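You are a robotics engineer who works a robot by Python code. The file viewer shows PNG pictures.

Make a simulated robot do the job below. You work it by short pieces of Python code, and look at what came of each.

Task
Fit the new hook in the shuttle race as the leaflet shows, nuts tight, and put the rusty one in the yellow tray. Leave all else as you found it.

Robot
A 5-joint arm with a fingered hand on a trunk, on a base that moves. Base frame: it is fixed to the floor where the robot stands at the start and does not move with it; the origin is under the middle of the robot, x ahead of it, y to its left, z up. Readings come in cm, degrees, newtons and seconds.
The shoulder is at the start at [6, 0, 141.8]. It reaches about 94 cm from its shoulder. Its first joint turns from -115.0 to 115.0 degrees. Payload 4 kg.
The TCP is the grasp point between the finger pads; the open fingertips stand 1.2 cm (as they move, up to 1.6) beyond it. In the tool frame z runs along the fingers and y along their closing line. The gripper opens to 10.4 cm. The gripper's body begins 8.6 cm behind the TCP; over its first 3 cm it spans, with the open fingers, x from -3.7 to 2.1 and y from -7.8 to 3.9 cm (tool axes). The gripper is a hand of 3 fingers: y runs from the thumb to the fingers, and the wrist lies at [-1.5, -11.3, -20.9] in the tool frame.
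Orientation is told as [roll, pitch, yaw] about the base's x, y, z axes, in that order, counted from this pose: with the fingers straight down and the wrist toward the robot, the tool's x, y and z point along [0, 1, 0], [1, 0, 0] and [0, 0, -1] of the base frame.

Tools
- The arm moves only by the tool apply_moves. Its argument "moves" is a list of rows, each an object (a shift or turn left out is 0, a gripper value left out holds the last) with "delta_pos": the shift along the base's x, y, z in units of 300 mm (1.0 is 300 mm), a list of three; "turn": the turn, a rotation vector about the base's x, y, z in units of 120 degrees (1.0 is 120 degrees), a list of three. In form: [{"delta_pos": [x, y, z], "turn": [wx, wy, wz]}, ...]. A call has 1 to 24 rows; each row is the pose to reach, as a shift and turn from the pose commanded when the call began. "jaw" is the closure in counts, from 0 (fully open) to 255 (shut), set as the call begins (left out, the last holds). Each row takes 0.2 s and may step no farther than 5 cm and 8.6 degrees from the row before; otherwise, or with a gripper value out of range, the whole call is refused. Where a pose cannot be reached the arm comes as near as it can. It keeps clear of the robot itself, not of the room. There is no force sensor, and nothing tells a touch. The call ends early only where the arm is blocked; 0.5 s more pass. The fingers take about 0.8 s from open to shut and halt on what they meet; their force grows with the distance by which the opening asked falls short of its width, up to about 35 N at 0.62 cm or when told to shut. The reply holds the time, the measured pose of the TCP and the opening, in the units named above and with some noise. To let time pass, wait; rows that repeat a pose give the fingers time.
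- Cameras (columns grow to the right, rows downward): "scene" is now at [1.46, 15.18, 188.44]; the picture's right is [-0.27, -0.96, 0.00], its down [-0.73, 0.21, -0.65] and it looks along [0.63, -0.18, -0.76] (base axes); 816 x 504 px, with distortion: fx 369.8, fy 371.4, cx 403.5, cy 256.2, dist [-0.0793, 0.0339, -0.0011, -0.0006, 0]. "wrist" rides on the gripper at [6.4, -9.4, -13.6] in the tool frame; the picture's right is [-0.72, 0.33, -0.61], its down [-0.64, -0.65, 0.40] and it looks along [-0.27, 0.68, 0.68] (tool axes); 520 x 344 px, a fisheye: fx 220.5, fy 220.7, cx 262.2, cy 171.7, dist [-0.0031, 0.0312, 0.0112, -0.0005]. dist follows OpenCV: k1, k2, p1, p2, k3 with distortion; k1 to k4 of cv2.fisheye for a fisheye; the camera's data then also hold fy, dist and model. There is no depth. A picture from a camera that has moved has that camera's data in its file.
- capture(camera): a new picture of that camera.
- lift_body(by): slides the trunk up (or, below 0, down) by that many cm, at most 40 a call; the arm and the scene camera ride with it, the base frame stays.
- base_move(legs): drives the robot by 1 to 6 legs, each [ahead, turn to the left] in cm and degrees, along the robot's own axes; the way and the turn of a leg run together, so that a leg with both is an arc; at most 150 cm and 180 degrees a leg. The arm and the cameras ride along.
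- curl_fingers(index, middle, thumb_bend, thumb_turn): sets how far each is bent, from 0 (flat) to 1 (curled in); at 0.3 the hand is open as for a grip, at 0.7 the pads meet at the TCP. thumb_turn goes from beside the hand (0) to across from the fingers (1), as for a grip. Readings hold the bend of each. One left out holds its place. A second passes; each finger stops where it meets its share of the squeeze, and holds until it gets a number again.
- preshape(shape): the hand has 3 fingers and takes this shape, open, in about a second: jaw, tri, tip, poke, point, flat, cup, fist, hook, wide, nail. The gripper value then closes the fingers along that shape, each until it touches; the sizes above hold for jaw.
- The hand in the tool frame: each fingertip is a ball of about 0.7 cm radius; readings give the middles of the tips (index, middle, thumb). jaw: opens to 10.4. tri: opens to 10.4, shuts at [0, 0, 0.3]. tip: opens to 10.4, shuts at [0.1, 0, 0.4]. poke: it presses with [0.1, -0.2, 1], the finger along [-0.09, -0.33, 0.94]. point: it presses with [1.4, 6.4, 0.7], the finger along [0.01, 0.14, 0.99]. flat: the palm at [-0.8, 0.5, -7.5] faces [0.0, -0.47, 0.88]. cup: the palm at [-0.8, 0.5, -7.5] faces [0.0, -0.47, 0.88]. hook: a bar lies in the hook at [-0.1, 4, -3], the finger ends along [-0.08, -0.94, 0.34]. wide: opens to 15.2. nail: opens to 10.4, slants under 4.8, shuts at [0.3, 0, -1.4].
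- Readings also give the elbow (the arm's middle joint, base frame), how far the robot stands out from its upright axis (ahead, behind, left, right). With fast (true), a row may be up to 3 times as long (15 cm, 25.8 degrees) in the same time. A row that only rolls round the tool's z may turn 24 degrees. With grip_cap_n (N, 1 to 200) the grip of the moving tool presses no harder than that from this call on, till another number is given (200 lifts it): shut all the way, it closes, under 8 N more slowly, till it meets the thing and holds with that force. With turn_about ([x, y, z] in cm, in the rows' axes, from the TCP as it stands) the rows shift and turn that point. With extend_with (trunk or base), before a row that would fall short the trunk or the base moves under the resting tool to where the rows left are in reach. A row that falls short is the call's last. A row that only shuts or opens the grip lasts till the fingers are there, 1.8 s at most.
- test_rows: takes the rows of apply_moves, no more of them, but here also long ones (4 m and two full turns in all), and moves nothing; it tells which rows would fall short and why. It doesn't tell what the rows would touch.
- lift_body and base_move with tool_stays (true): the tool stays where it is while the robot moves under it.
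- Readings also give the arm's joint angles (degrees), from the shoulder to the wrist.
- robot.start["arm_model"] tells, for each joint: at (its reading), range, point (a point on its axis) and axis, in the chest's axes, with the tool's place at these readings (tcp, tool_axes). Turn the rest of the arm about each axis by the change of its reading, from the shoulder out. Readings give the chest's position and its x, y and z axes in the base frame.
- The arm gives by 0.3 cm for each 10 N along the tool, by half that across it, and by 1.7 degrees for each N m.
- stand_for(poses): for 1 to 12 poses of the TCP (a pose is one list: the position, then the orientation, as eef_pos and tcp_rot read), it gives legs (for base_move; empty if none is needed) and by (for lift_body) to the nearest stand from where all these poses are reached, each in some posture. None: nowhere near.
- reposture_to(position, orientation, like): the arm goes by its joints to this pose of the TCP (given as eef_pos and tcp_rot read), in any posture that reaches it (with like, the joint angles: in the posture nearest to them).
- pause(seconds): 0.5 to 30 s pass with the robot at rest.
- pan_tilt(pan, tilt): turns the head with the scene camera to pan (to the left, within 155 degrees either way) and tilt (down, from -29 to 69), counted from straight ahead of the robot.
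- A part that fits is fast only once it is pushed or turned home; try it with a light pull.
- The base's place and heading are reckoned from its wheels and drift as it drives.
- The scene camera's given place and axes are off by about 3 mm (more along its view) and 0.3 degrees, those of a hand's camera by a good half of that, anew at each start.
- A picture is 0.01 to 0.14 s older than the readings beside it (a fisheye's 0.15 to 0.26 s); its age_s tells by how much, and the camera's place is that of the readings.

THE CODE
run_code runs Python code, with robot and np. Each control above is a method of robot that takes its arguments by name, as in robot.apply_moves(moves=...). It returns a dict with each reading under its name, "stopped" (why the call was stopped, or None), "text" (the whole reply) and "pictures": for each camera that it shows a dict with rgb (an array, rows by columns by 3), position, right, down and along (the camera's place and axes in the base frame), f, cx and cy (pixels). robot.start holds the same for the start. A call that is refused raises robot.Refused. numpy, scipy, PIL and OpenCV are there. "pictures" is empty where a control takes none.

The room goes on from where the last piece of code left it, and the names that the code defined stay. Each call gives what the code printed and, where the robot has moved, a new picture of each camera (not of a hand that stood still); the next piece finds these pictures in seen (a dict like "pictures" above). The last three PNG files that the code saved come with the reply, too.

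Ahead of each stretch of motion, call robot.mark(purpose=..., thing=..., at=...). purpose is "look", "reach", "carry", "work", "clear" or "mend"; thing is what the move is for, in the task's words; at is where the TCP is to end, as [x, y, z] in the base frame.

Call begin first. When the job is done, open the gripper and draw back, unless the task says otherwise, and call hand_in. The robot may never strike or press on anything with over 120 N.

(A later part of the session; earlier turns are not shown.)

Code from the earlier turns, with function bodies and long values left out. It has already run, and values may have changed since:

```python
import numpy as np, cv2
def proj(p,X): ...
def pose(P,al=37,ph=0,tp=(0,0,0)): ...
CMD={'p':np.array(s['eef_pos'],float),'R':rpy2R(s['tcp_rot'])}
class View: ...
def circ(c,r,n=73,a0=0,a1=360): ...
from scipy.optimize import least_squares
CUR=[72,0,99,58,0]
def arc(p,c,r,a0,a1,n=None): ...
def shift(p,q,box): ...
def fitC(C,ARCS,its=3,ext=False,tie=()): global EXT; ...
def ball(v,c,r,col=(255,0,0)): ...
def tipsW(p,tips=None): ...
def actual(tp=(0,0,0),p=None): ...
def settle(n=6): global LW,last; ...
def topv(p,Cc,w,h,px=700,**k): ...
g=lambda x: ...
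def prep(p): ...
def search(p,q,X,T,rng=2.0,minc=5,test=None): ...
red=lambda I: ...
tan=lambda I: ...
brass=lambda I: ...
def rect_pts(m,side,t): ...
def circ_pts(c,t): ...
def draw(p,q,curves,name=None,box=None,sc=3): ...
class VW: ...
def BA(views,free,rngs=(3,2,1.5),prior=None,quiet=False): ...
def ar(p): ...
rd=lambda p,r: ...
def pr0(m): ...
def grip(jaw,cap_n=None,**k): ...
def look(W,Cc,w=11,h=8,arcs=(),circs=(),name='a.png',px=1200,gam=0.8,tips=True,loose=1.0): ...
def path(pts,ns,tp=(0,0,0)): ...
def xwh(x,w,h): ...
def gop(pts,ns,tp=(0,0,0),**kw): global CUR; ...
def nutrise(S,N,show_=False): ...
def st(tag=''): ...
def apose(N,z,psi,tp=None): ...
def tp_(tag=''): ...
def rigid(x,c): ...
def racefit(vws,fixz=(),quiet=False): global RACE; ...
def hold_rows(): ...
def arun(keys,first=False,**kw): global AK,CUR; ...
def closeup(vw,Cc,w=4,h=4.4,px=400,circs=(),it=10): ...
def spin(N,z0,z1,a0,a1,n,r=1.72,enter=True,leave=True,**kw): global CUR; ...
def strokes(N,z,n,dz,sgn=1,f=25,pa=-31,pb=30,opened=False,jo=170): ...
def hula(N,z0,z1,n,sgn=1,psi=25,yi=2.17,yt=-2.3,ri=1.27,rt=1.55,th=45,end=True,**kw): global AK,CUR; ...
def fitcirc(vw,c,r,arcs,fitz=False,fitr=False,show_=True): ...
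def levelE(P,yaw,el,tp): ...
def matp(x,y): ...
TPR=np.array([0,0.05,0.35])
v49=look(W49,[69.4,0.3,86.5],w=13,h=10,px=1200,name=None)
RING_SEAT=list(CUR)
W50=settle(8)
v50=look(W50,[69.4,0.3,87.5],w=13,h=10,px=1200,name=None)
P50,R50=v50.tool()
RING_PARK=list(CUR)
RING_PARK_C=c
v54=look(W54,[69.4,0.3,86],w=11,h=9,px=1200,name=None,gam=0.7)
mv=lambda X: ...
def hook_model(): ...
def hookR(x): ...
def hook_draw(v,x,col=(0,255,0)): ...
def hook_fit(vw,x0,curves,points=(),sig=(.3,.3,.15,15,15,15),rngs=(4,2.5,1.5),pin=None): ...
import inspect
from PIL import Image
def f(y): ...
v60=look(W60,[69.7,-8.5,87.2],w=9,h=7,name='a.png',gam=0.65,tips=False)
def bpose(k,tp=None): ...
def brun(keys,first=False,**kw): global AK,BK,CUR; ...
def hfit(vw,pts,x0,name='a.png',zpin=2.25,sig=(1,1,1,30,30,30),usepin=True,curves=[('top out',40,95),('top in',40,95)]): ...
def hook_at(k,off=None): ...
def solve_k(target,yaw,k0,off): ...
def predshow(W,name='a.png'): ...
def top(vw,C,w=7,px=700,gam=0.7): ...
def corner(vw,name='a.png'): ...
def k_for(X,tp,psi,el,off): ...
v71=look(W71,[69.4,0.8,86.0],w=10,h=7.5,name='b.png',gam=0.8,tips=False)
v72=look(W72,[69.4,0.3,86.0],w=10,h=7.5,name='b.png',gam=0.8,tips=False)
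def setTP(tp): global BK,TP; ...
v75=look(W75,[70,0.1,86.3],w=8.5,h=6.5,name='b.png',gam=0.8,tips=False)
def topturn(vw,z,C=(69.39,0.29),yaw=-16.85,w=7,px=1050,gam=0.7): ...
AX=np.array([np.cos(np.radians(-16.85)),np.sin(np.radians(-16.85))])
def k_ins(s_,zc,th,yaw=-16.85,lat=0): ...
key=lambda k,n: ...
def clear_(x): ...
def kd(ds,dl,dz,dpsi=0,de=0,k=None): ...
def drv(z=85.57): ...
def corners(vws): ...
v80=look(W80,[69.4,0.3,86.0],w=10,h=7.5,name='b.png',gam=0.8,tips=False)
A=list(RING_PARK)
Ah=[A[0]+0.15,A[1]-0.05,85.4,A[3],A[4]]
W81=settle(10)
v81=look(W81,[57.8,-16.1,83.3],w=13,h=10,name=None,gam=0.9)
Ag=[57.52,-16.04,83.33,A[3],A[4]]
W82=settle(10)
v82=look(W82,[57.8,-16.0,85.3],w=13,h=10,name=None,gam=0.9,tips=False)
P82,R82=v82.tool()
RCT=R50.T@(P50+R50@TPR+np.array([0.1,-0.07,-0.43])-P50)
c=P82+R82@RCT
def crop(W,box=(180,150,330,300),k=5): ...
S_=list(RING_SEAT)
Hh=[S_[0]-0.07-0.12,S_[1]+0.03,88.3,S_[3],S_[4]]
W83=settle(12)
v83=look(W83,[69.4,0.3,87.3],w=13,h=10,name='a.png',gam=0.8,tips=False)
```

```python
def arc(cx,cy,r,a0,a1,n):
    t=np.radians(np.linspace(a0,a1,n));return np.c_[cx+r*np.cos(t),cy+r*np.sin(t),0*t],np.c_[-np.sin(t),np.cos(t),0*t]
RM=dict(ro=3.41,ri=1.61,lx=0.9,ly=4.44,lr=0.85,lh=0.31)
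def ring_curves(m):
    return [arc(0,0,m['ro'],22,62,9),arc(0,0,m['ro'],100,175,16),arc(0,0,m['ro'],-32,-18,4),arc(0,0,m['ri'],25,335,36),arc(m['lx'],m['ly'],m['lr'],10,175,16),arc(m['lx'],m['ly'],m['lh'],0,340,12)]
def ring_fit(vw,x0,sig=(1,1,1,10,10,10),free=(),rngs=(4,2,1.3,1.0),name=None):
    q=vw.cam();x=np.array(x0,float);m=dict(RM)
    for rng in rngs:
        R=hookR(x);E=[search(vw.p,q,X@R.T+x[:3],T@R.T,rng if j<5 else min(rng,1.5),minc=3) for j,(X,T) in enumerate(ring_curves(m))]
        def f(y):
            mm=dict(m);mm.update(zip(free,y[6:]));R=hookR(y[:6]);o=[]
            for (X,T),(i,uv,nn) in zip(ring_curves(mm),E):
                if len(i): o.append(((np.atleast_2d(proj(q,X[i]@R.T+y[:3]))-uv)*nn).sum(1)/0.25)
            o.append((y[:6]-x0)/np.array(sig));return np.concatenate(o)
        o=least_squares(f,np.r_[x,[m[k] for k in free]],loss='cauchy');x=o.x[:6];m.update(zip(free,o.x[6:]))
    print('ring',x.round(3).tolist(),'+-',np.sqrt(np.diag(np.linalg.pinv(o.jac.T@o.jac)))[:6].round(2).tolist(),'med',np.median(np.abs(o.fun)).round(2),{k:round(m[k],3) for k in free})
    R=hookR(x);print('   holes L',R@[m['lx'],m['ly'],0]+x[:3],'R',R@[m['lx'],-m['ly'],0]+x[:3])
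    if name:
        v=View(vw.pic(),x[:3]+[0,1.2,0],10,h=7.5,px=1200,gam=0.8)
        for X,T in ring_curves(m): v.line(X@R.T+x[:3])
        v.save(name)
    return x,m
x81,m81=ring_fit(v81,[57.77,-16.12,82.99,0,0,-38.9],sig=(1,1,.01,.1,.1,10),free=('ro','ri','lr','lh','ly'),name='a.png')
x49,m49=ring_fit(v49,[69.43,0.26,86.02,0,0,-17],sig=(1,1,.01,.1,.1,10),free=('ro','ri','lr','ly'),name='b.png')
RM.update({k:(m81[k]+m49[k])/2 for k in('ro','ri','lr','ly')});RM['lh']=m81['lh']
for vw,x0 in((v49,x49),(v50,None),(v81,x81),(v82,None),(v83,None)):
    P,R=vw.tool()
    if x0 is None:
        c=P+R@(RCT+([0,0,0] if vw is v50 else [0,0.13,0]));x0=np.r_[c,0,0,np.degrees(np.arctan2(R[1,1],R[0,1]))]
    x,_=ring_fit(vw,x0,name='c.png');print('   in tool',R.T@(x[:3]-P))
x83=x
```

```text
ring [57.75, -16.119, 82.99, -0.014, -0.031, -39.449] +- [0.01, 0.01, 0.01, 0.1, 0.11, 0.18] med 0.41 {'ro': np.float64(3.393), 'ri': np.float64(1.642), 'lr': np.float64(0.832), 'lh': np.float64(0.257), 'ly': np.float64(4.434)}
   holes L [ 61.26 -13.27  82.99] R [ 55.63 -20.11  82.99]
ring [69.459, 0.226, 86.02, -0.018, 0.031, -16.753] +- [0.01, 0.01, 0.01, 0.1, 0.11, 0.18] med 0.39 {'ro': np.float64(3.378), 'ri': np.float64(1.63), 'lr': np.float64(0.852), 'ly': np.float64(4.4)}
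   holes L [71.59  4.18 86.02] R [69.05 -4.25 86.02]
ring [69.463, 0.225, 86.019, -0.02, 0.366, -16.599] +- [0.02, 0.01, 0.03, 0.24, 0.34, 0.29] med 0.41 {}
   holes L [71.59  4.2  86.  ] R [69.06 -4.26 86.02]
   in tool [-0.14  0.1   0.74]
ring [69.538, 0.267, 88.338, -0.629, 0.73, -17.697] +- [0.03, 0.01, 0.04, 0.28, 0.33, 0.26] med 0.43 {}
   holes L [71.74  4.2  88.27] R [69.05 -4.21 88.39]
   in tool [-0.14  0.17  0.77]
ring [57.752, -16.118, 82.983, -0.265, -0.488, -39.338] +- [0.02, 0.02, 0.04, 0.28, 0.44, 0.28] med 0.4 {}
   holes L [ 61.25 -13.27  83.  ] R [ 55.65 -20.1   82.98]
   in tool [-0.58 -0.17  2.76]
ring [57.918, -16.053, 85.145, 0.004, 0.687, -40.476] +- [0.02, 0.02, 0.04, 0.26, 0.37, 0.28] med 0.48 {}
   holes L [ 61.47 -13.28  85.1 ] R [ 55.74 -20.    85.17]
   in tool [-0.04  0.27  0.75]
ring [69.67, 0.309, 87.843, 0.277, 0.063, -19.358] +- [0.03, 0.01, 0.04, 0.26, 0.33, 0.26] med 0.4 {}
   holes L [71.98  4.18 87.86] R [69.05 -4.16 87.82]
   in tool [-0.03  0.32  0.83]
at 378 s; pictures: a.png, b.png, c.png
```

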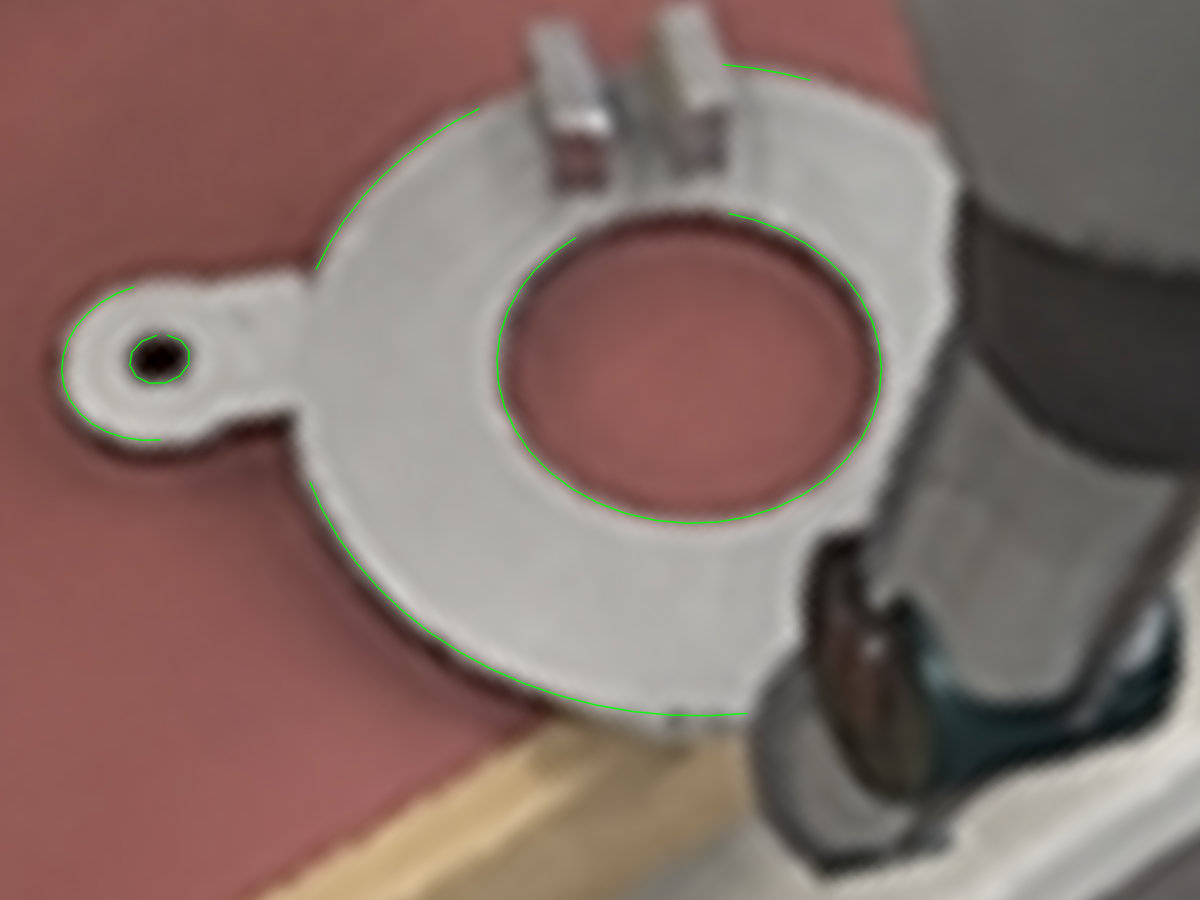

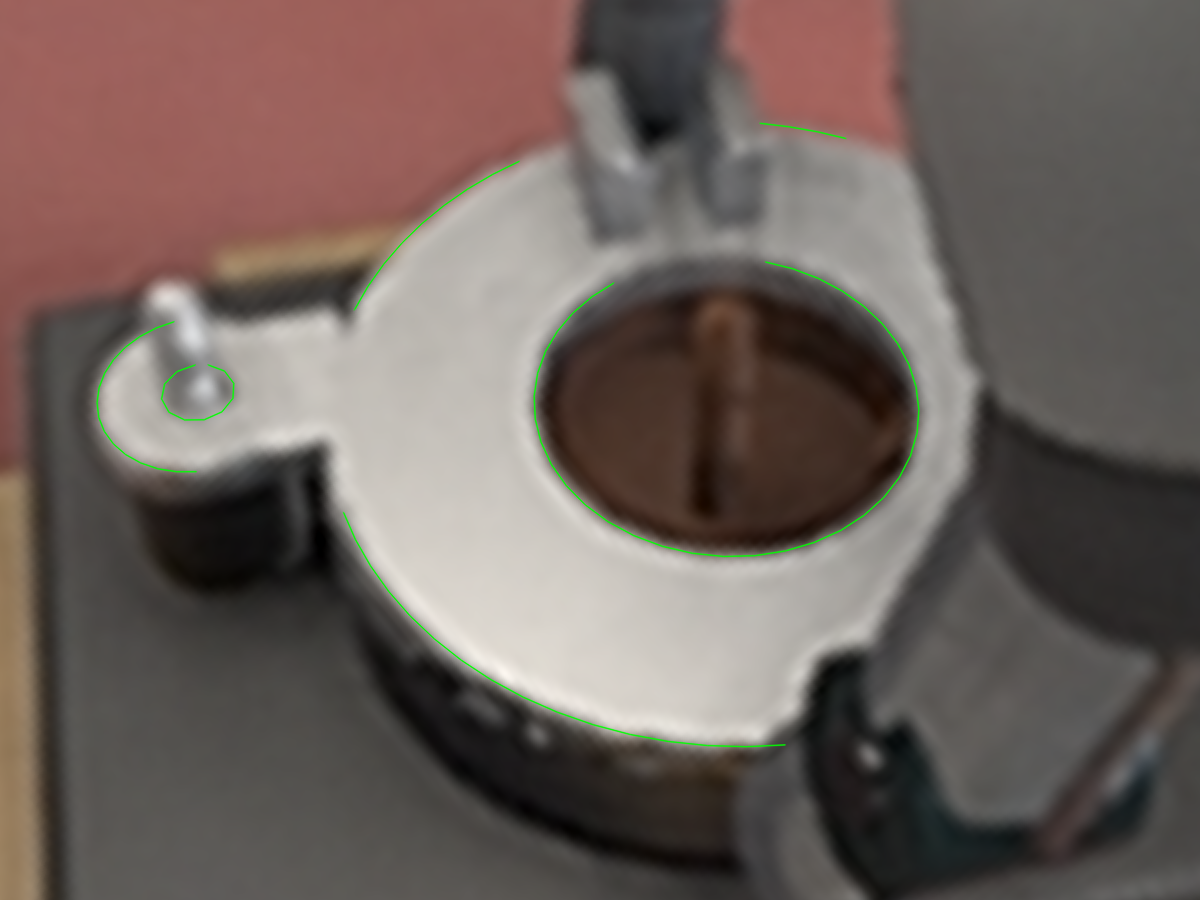

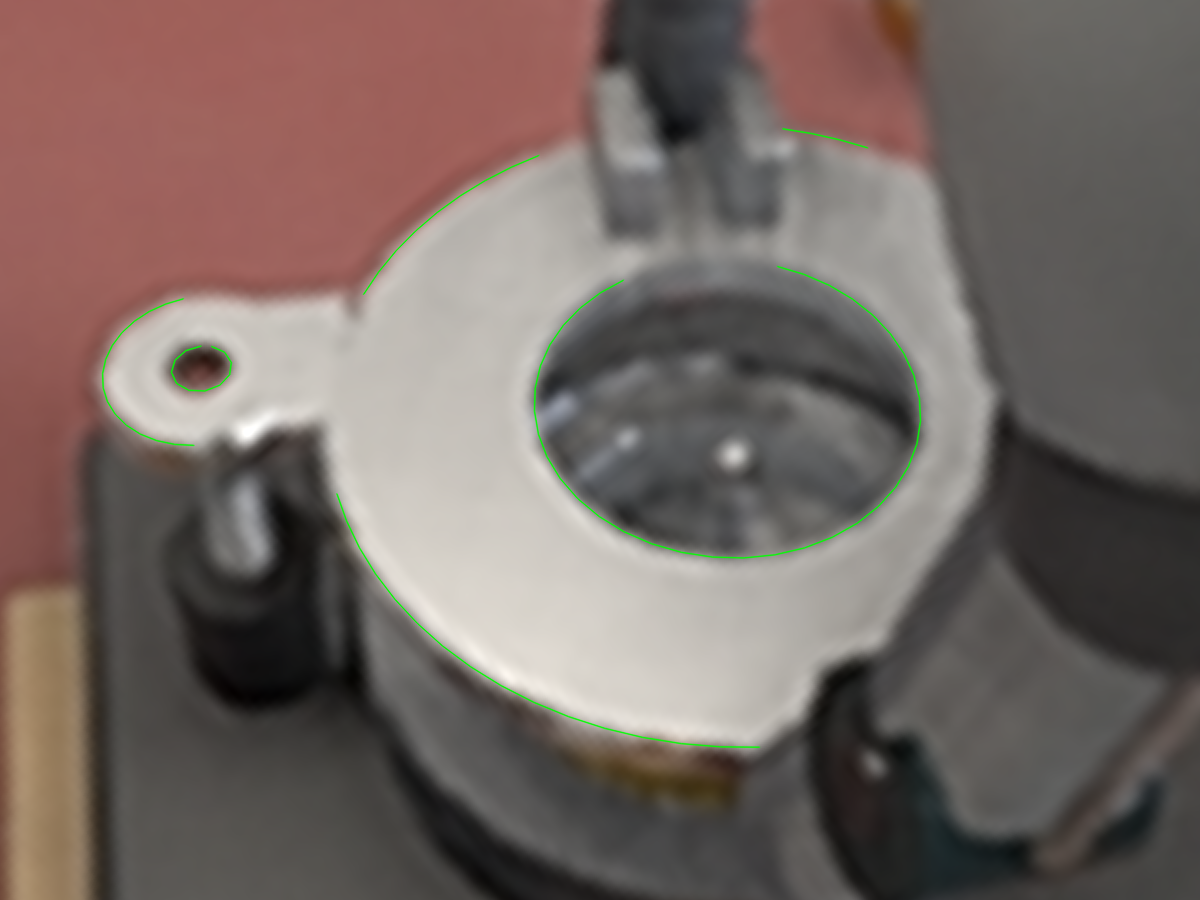

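```python
def studviews(S,vws,name):
    ims=[]
    for vw in vws:
        v=View(vw.pic(),[S[0],S[1],86.4],2.2,h=3.2,px=260,gam=0.7)
        q=vw.cam()['position'];u=np.array([S[0]-q[0],S[1]-q[1]]);u/=np.linalg.norm(u);n=np.array([-u[1],u[0]])
        for sg in(-1,1): v.line(np.array([np.r_[S+sg*0.24*n,85.73],np.r_[S+sg*0.24*n,87.2]]))
        v.line(circ([S[0],S[1],85.73],0.66),(255,0,0));v.dot(np.r_[S,87.3])
        v.save('t.png');ims.append(np.array(Image.open('t.png').convert('RGB')))
    return np.hstack(ims)
SL=np.array([71.57,4.22]);SR=np.array([68.98,-4.245])
Image.fromarray(np.vstack([studviews(SL,[v54,v72,v75,v80,v81,v83],''),studviews(SR,[v60,v71,v72,v75,v81,v82],'')])).save('t.png')
for vw in (v54,v60,v72,v80): fitcirc(vw,[69.39,0.29,85.73],3.39,[(20,60),(110,200)])
```

```text
circle [69.38  0.31 85.73] 3.39 n 41 med res 0.09
circle [69.38  0.29 85.73] 3.39 n 43 med res 0.19
circle [69.36  0.31 85.73] 3.39 n 41 med res 0.09
circle [69.36  0.32 85.73] 3.39 n 41 med res 0.1
at 378 s; pictures: t.png
```

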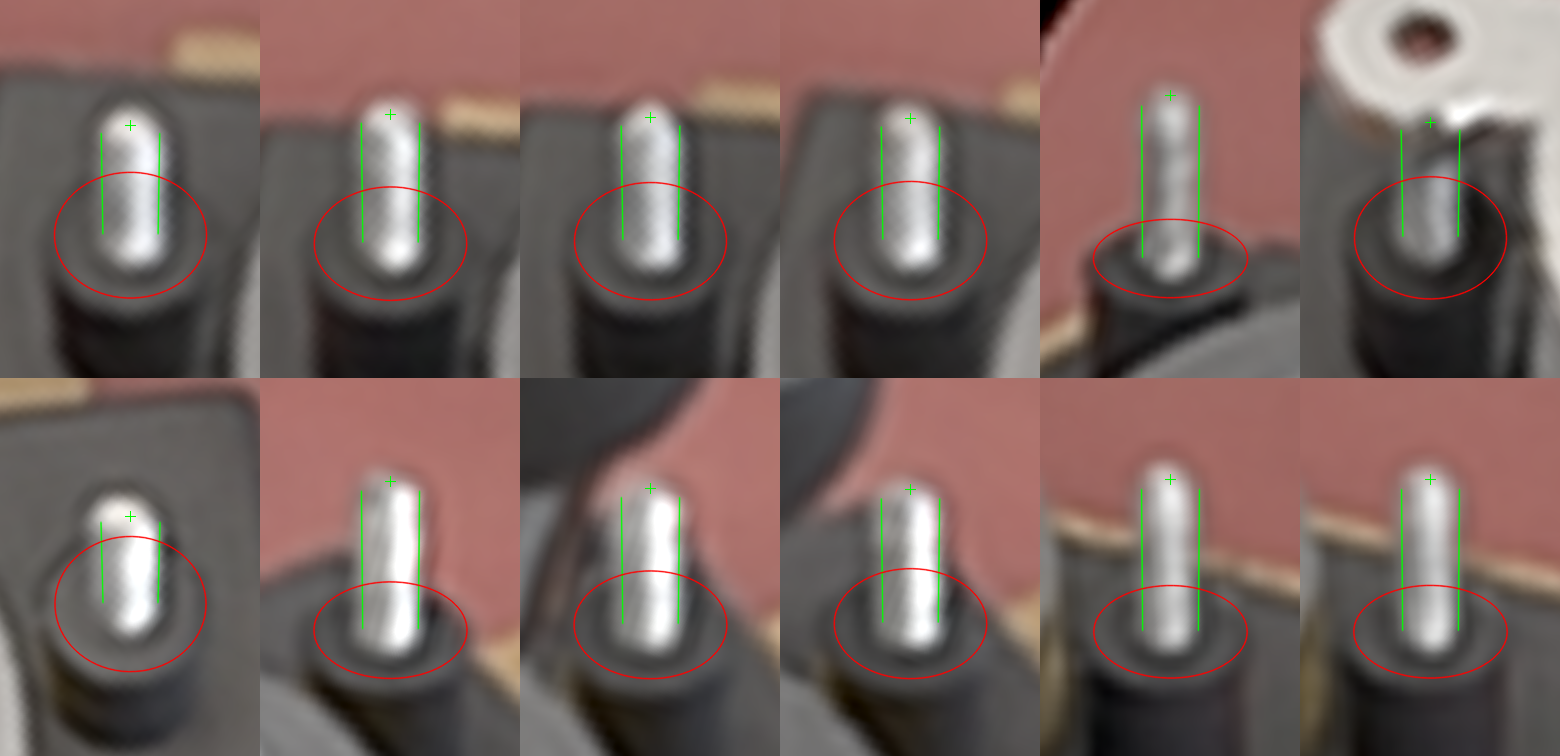

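```python
SL=np.array([71.565,4.22]);SR=np.array([69.0,-4.225])
def set_ring(vw,x):
    global RIN,RINR,roff,rrot
    P,R=vw.tool();RIN=R.T@(x[:3]-P);RINR=R.T@hookR(x);roff=P-CMD['p'];rrot=R@CMD['R'].T
def ring_at(B):
    p,R=pose(B[:3],B[3],B[4],TPR);p=p+roff;R=rrot@R;Rr=R@RINR;c=p+R@RIN
    return c,c+Rr@[RM['lx'],RM['ly'],0],c+Rr@[RM['lx'],-RM['ly'],0],Rr
def ring_solve(zl):
    def f(B):
        c,L,R_,Rr=ring_at(B);return np.r_[L[:2]-SL,R_[:2]-SR,L[2]-zl,(Rr[:,2]@np.r_[AX,0])*3]
    B=least_squares(f,np.array(CUR,float),diff_step=1e-5).x;print(B.round(2),[q.round(2) for q in ring_at(B)[:3]]);return list(B)
set_ring(v83,x83);B1=ring_solve(87.72)
robot.mark(purpose="carry",thing="ring",at=[B1[0],B1[1],B1[2]+.35])
gop([B1],[2],tp=TPR)
W84=settle(12);tp_()
v84=look(W84,[69.4,0.3,87.3],w=13,h=10,name=None,gam=0.8,tips=False)
c,L,R_,Rr=ring_at(B1);x84,_=ring_fit(v84,np.r_[c,-2.5,0,-17],name='c.png')
```

```text
[68.96  0.26 88.34 44.13 14.92] [array([69.42,  0.26, 87.88]), array([71.57,  4.22, 87.72]), array([69.  , -4.23, 88.04])]
t 379.2 stopped None pos [68.83, 0.28, 88.7] rot [10.5, -6.0, -14.4] open 5.86 tips [[0.05, 3.61, 0.41], [-0.85, -0.28, -5.81], [0.1, -3.83, 0.27]] bend [0.47, 1.0, 0.47, 1.0] q [2.4, 44.8, 0.0, 121.6, 0.0, -30.7, 15.0]
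  cmd [68.86  0.22 88.68] [ 10.39  -6.05 -14.26] err [-0.03  0.06  0.02] [ 0.12  0.02 -0.13]
  by camera [68.94  0.11 88.67] err [ 0.09 -0.11 -0.01] [ 0.01 -0.02 -0.11]
 open 5.86 [[0.05, 3.61, 0.41], [0.1, -3.83, 0.27]] pos err [0.   0.06 0.03] rot err [ 0.02  0.05 -0.14]
tool [68.95  0.22 88.67] [ 10.4   -6.04 -14.38] d [ 0.04  0.02 -0.03  0.   -0.01  0.01] off cmd [ 0.1  -0.01 -0.  ] rms 0.1
ring [69.36, 0.242, 87.919, -2.027, 0.726, -16.614] +- [0.03, 0.01, 0.04, 0.25, 0.32, 0.25] med 0.4 {}
   holes L [71.48  4.21 87.75] R [68.96 -4.25 88.08]
at 380 s; pictures: scene, wrist, c.png
```

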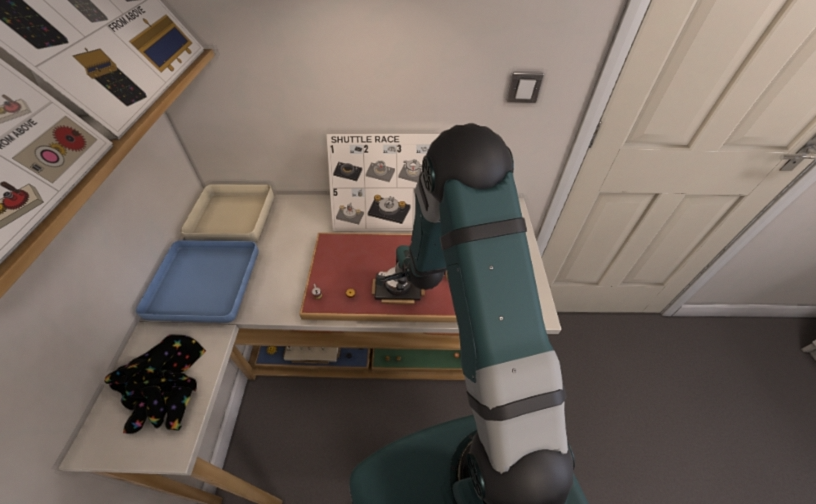

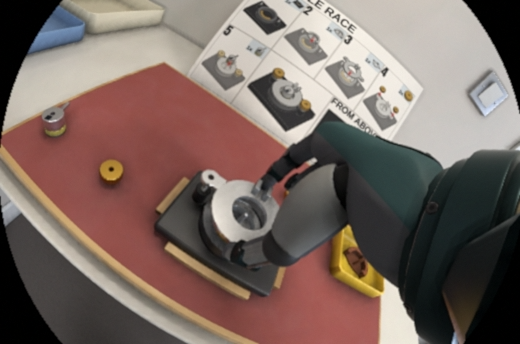

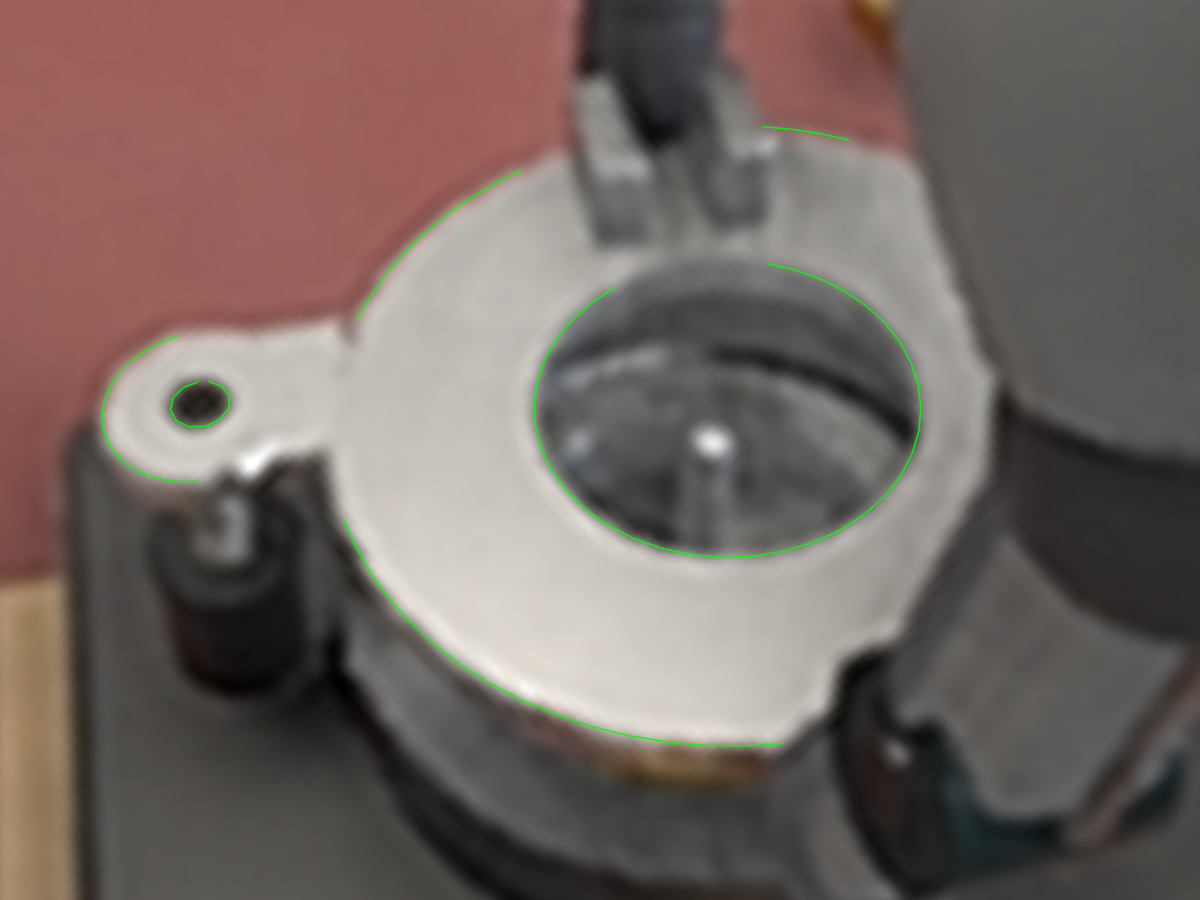

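```python
set_ring(v84,x84)
B2=list(B1);B2[0]+=0.055;B2[1]+=0.015;B2[2]-=0.1;B3=list(B2);B3[2]-=0.8
robot.mark(purpose="carry",thing="ring",at=[B3[0],B3[1],86.7])
gop([B2,B3],[1,4],tp=TPR)
W85=settle(12);tp_()
v85=look(W85,[69.4,0.3,87.3],w=13,h=10,name=None,gam=0.8,tips=False)
c,L,R_,Rr=ring_at(B3);print('pred',c,L,R_);x85,_=ring_fit(v85,np.r_[c,-2.0,0.5,-16.7],name='c.png')
```

```text
t 381.1 stopped None pos [68.93, 0.14, 87.79] rot [10.5, -6.0, -14.4] open 5.87 tips [[0.05, 3.61, 0.41], [-0.85, -0.28, -5.81], [0.01, -3.84, 0.25]] bend [0.47, 1.0, 0.47, 1.0] q [2.4, 46.3, 0.0, 121.1, 0.0, -31.5, 15.1]
  cmd [68.91  0.24 87.78] [ 10.39  -6.05 -14.24] err [ 0.02 -0.1   0.01] [ 0.12  0.02 -0.15]
  by camera [68.84  0.17 87.76] err [-0.07 -0.07 -0.02] [ 0.13 -0.04 -0.13]
 open 5.87 [[0.05, 3.61, 0.41], [-0.1, -3.79, 0.28]] pos err [ 0.05 -0.11 -0.02] rot err [ 0.12  0.02 -0.15]
tool [69.    0.21 87.76] [ 10.51  -6.03 -14.41] d [ 0.09  0.06  0.01  0.   -0.01 -0.02] off cmd [ 0.09 -0.03 -0.02] rms 0.11
pred [69.42  0.26 87.02] [71.54  4.23 86.85] [69.02 -4.23 87.18]
ring [69.384, 0.204, 87.029, 6.332, -1.324, -8.908] +- [0.04, 0.02, 0.05, 0.34, 0.4, 0.36] med 0.42 {}
   holes L [70.95  4.4  87.53] R [69.59 -4.27 86.54]
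at 382 s; pictures: scene, wrist, c.png
```

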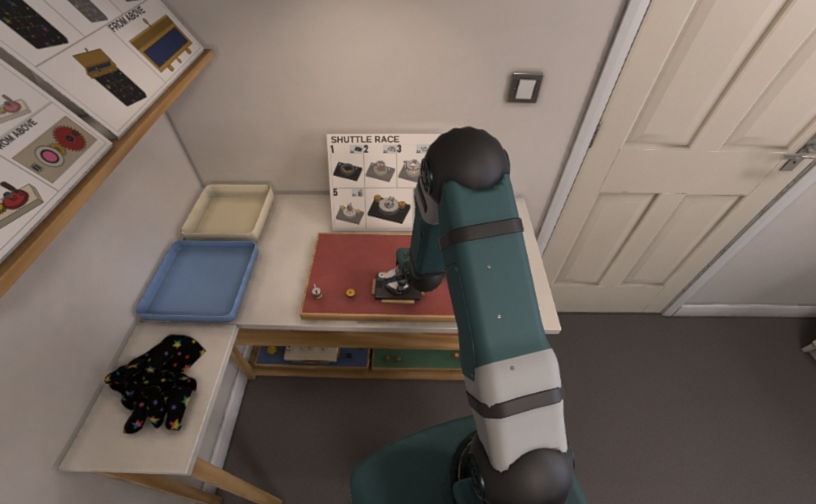

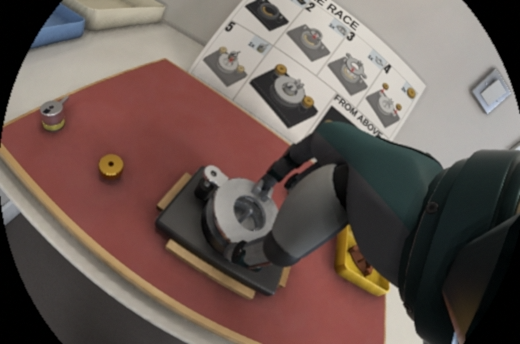

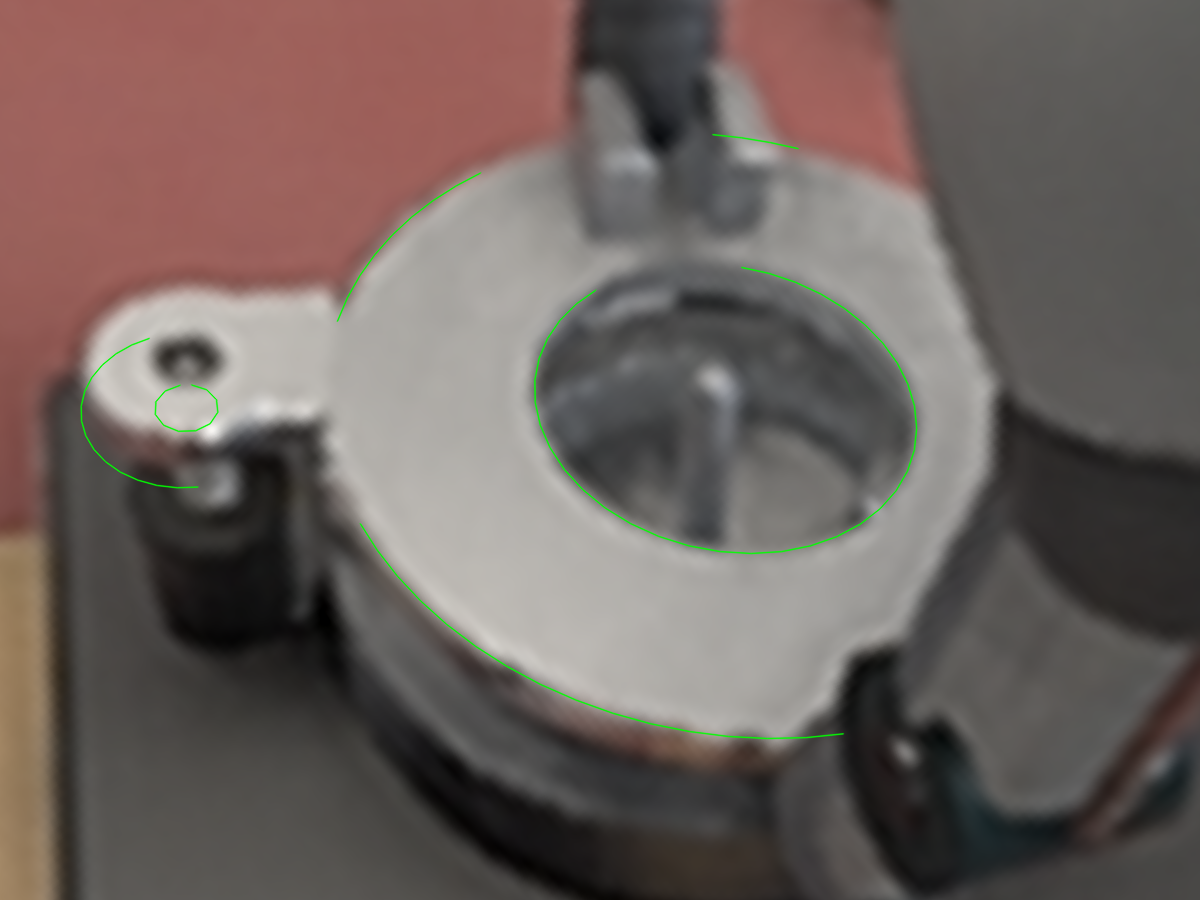

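```python
x85,_=ring_fit(v85,[69.39,0.2,87.03,6,-1.5,-16.8],rngs=(2,1.3,1.0),name='c.png')
ims=[]
for vw in (v84,v85):
    v=View(vw.pic(),[71.565,4.22,86.9],2.8,h=3.6,px=700,gam=0.9)
    v.save('t.png');a=np.array(Image.open('t.png').convert('RGB'));ims.append(a)
v=View(v85.pic(),[71.565,4.22,86.9],2.8,h=3.6,px=700,gam=0.9);v.line(circ([*SL,87.3],0.24));v.line(circ([*SL,85.73],0.24));v.line(circ([*SL,85.73],0.66));R=hookR(x85)
v.line(arc(RM['lx'],RM['ly'],0.3,0,360,30)[0]@R.T+x85[:3],(255,0,0));v.save('t.png');ims.append(np.array(Image.open('t.png').convert('RGB')))
Image.fromarray(np.hstack(ims[1:])).save('t.png')
```

```text
ring [69.38, 0.208, 87.033, 6.317, -1.053, -15.572] +- [0.02, 0.01, 0.03, 0.26, 0.35, 0.3] med 0.39 {}
   holes L [71.43  4.19 87.51] R [69.07 -4.26 86.53]
at 382 s; pictures: c.png, t.png
```

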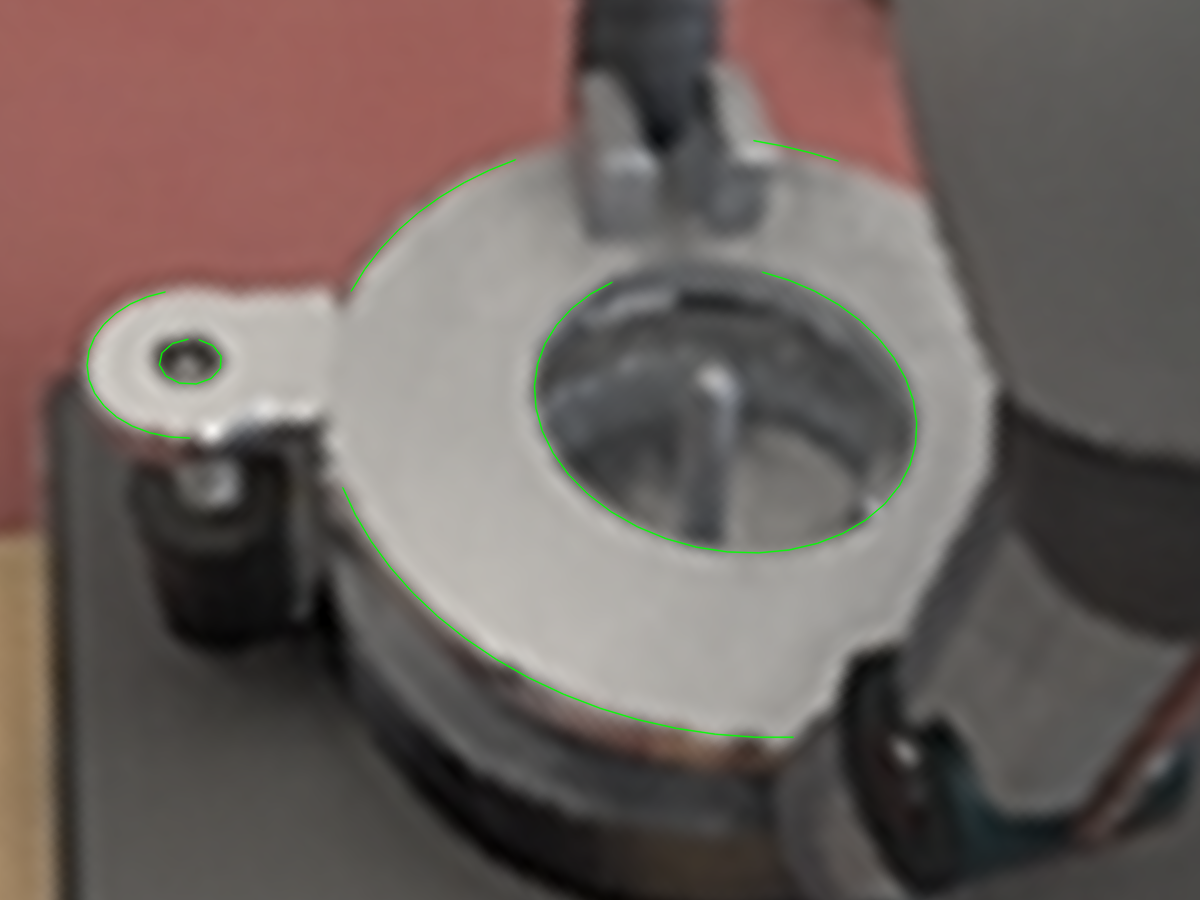

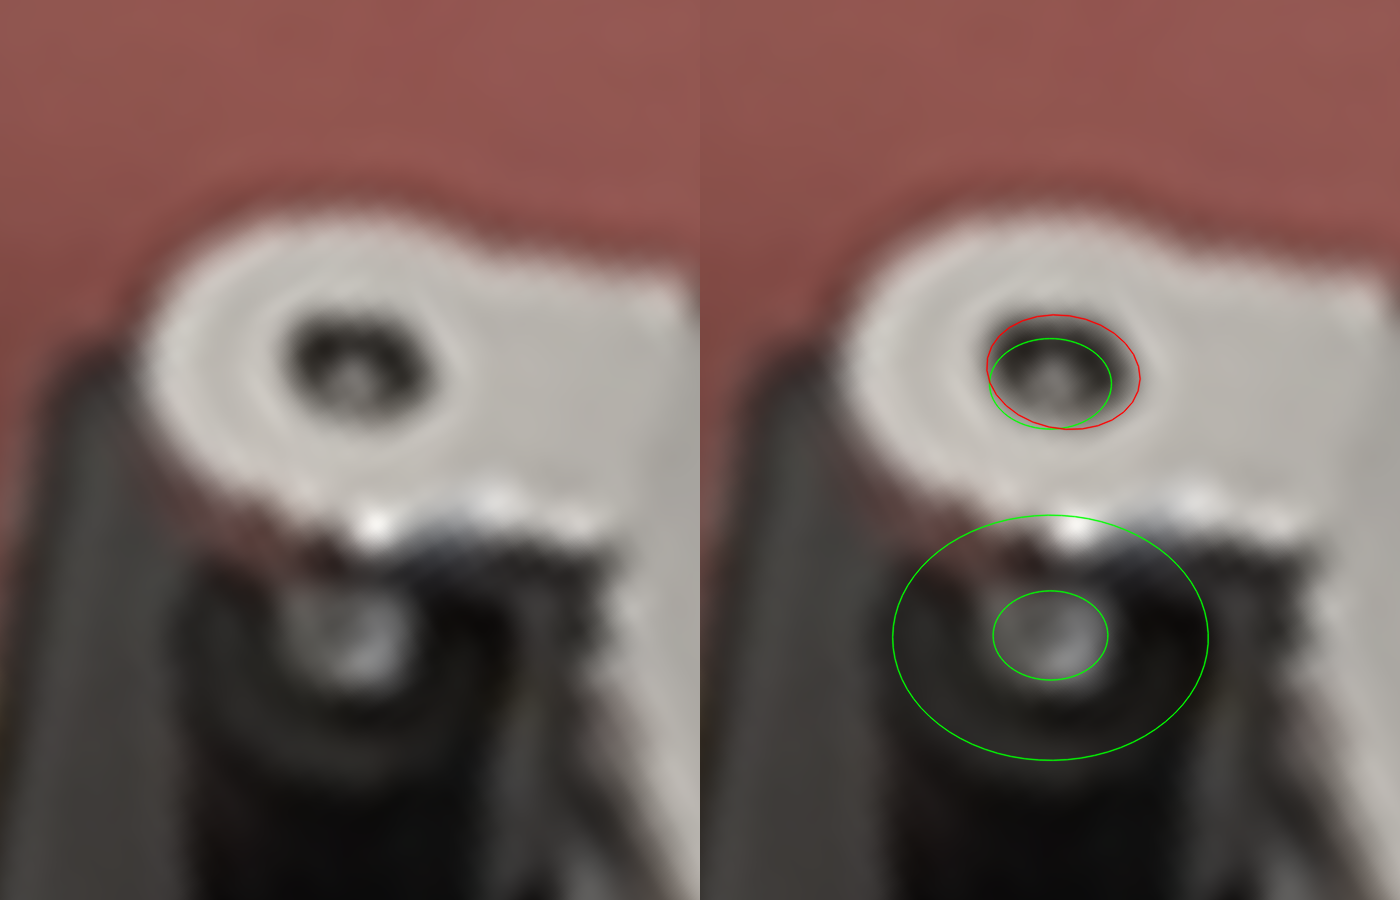

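```python
B4=list(B3);B4[0]+=0.14;B4[1]+=0.0;B4[2]+=0.08;B5=list(B4);B5[0]-=0.02;B5[2]-=0.55
robot.mark(purpose="work",thing="ring",at=[B5[0],B5[1],86.7])
gop([B4,B5],[2,3],tp=TPR)
W86=settle(12);tp_()
v86=look(W86,[69.4,0.3,86.5],w=13,h=10,name='a.png',gam=0.8,tips=False)
x86,_=ring_fit(v86,[69.45,0.24,86.56,3,0,-16.8],rngs=(5,3,2,1.3,1.0),name='c.png')
```

```text
t 383.0 stopped None pos [69.0, 0.14, 87.24] rot [10.5, -6.0, -14.4] open 5.87 tips [[0.05, 3.61, 0.41], [-0.85, -0.28, -5.81], [0.1, -3.81, 0.36]] bend [0.47, 1.0, 0.47, 1.0] q [2.4, 47.2, 0.0, 120.4, 0.0, -31.8, 15.0]
  cmd [69.03  0.24 87.31] [ 10.39  -6.05 -14.24] err [-0.03 -0.1  -0.07] [ 0.12  0.02 -0.15]
  by camera [69.01  0.15 87.22] err [-0.02 -0.09 -0.09] [ 0.02 -0.05 -0.09]
 open 5.87 [[0.05, 3.61, 0.41], [0.1, -3.81, 0.36]] pos err [-0.02 -0.11 -0.06] rot err [ 0.12  0.02 -0.15]
tool [69.11  0.22 87.28] [ 10.47  -6.07 -14.38] d [ 0.09  0.08  0.04  0.01 -0.02 -0.01] off cmd [ 0.07 -0.02 -0.03] rms 0.12
ring [69.449, 0.283, 86.603, -0.182, 0.677, -16.633] +- [0.03, 0.01, 0.04, 0.24, 0.35, 0.31] med 0.43 {}
   holes L [71.58  4.26 86.56] R [69.05 -4.21 86.62]
at 384 s; pictures: scene, wrist, a.png, c.png
```

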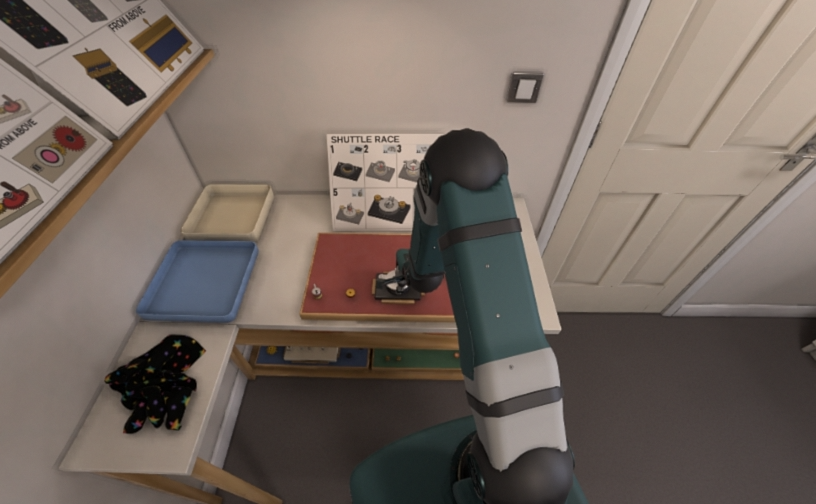

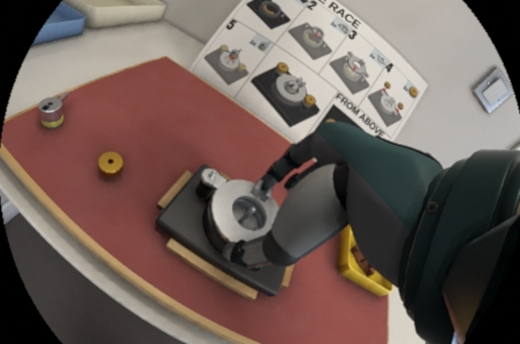

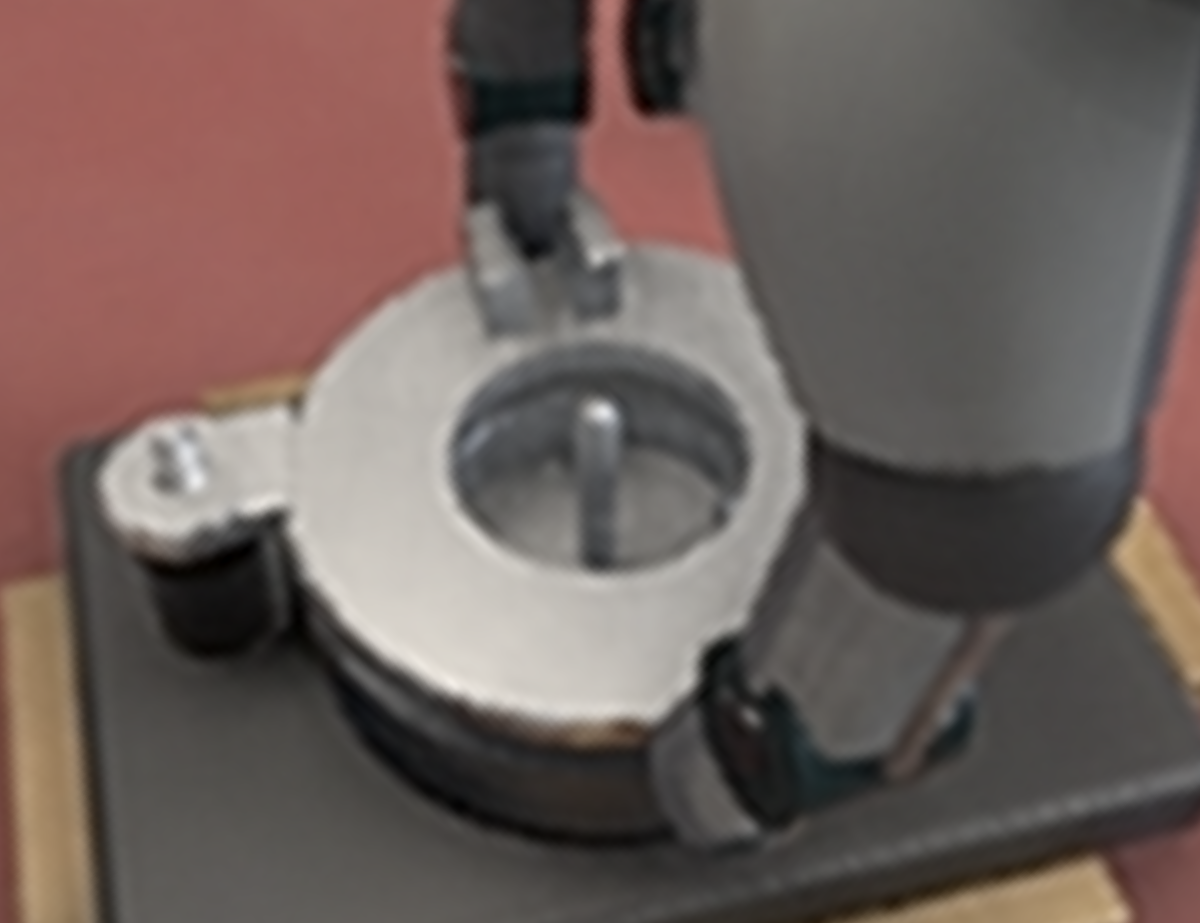

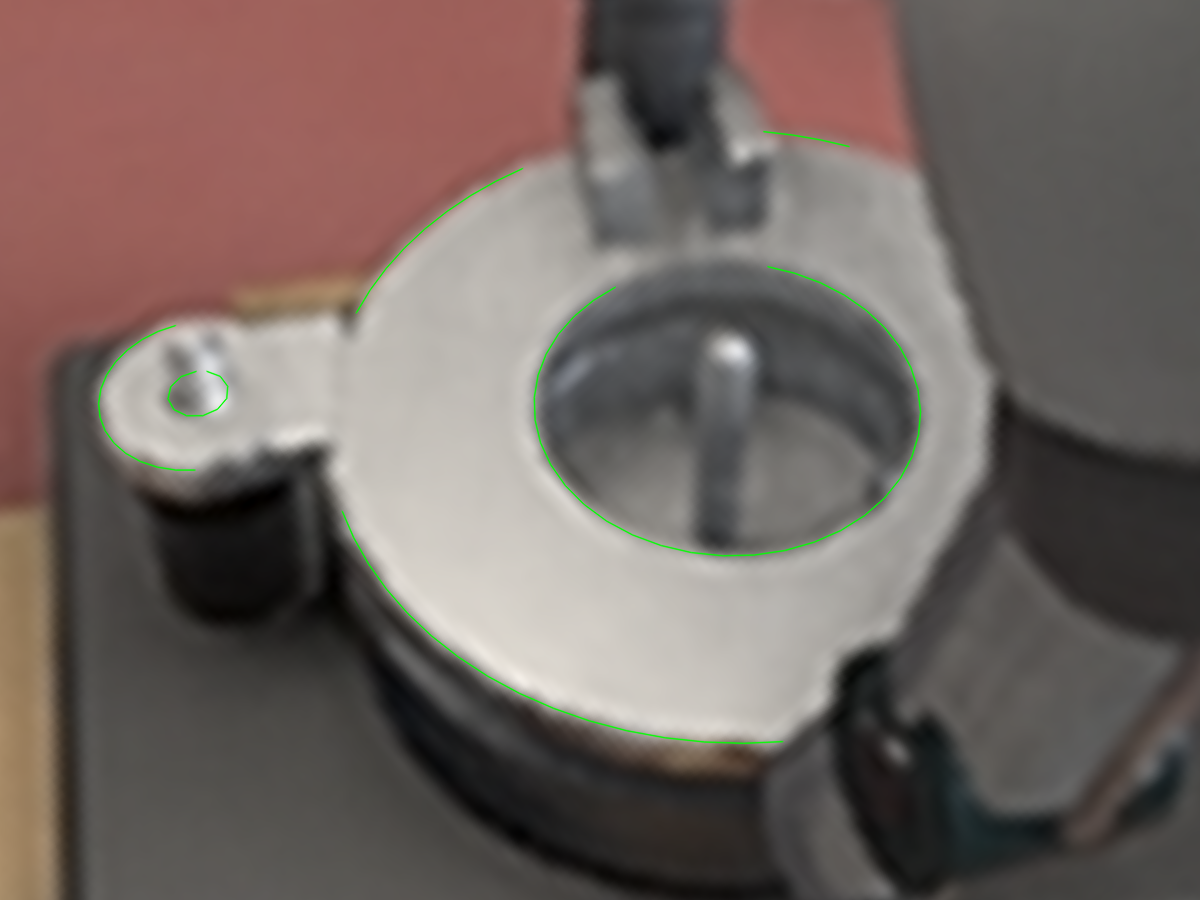

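```python
B6=list(B5);B6[2]-=0.66
robot.mark(purpose="carry",thing="ring",at=[B6[0],B6[1],86.65])
gop([B6],[3],tp=TPR);tp_()
robot.mark(purpose="clear",thing="ring",at=[69.3,1.5,90.2])
grip(62)
B7=list(B6);B7[2]=88.9
gop([B7,[69.6,4.5,90.2,42,2]],[3,2],tp=TPR)
W87=settle(12);tp_()
v87=look(W87,[69.4,0.3,86.3],w=14,h=10,name='a.png',gam=0.8,tips=False)
```

```text
t 384.5 stopped None pos [69.04, 0.31, 86.79] rot [10.5, -6.0, -14.4] open 5.83 tips [[0.05, 3.61, 0.41], [-0.85, -0.28, -5.81], [-0.06, -3.76, 0.23]] bend [0.48, 1.0, 0.47, 1.0] q [2.4, 48.2, 0.0, 120.0, 0.0, -32.4, 15.0]
  cmd [69.03  0.24 86.65] [ 10.39  -6.05 -14.24] err [0.01 0.07 0.14] [ 0.12  0.02 -0.15]
  by camera [69.11  0.2  86.76] err [ 0.08 -0.04  0.11] [ 0.03 -0.11 -0.04]
 open 5.83 [[0.05, 3.61, 0.41], [-0.06, -3.76, 0.23]] pos err [0.01 0.07 0.14] rot err [ 0.12  0.02 -0.15]
t 385.6 stopped None pos [69.04, 0.31, 86.75] rot [10.5, -6.0, -14.4] open 8.05 tips [[0.06, 4.72, 0.43], [-0.93, -0.38, -4.82], [0.0, -4.82, 0.27]] bend [0.39, 0.94, 0.39, 0.99] q [2.4, 48.2, 0.0, 120.0, 0.0, -32.4, 15.0]
  cmd [69.03  0.24 86.65] [ 10.39  -6.05 -14.24] err [0.01 0.07 0.1 ] [ 0.12  0.02 -0.15]
  by camera [69.12  0.2  86.71] err [ 0.08 -0.04  0.07] [ 0.03 -0.08 -0.04]
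t 387.3 stopped None pos [69.59, 4.42, 90.46] rot [1.5, -4.9, 1.3] open 7.95 tips [[-0.02, 4.59, 0.35], [-0.87, -0.41, -4.69], [0.0, -4.82, 0.27]] bend [0.39, 0.93, 0.39, 0.99] q [-2.9, 41.7, 0.0, 119.2, 0.0, -23.0, 2.0]
  cmd [69.52  4.49 90.54] [ 1.34 -4.98  1.46] err [ 0.07 -0.07 -0.08] [ 0.15  0.09 -0.14]
  by camera [69.74  4.48 90.44] err [ 0.22 -0.01 -0.1 ] [ 0.01 -0.17 -0.19]
 open 7.95 [[-0.02, 4.59, 0.35], [0.0, -4.82, 0.27]] pos err [ 0.03 -0.03 -0.06] rot err [ 0.15  0.09 -0.04]
tool [69.53  4.46 90.49] [ 1.37 -5.01  1.44] d [-0.01  0.    0.03 -0.01 -0.01 -0.01] off cmd [ 0.01 -0.03 -0.05] rms 0.12
at 388 s; pictures: scene, wrist, a.png
```

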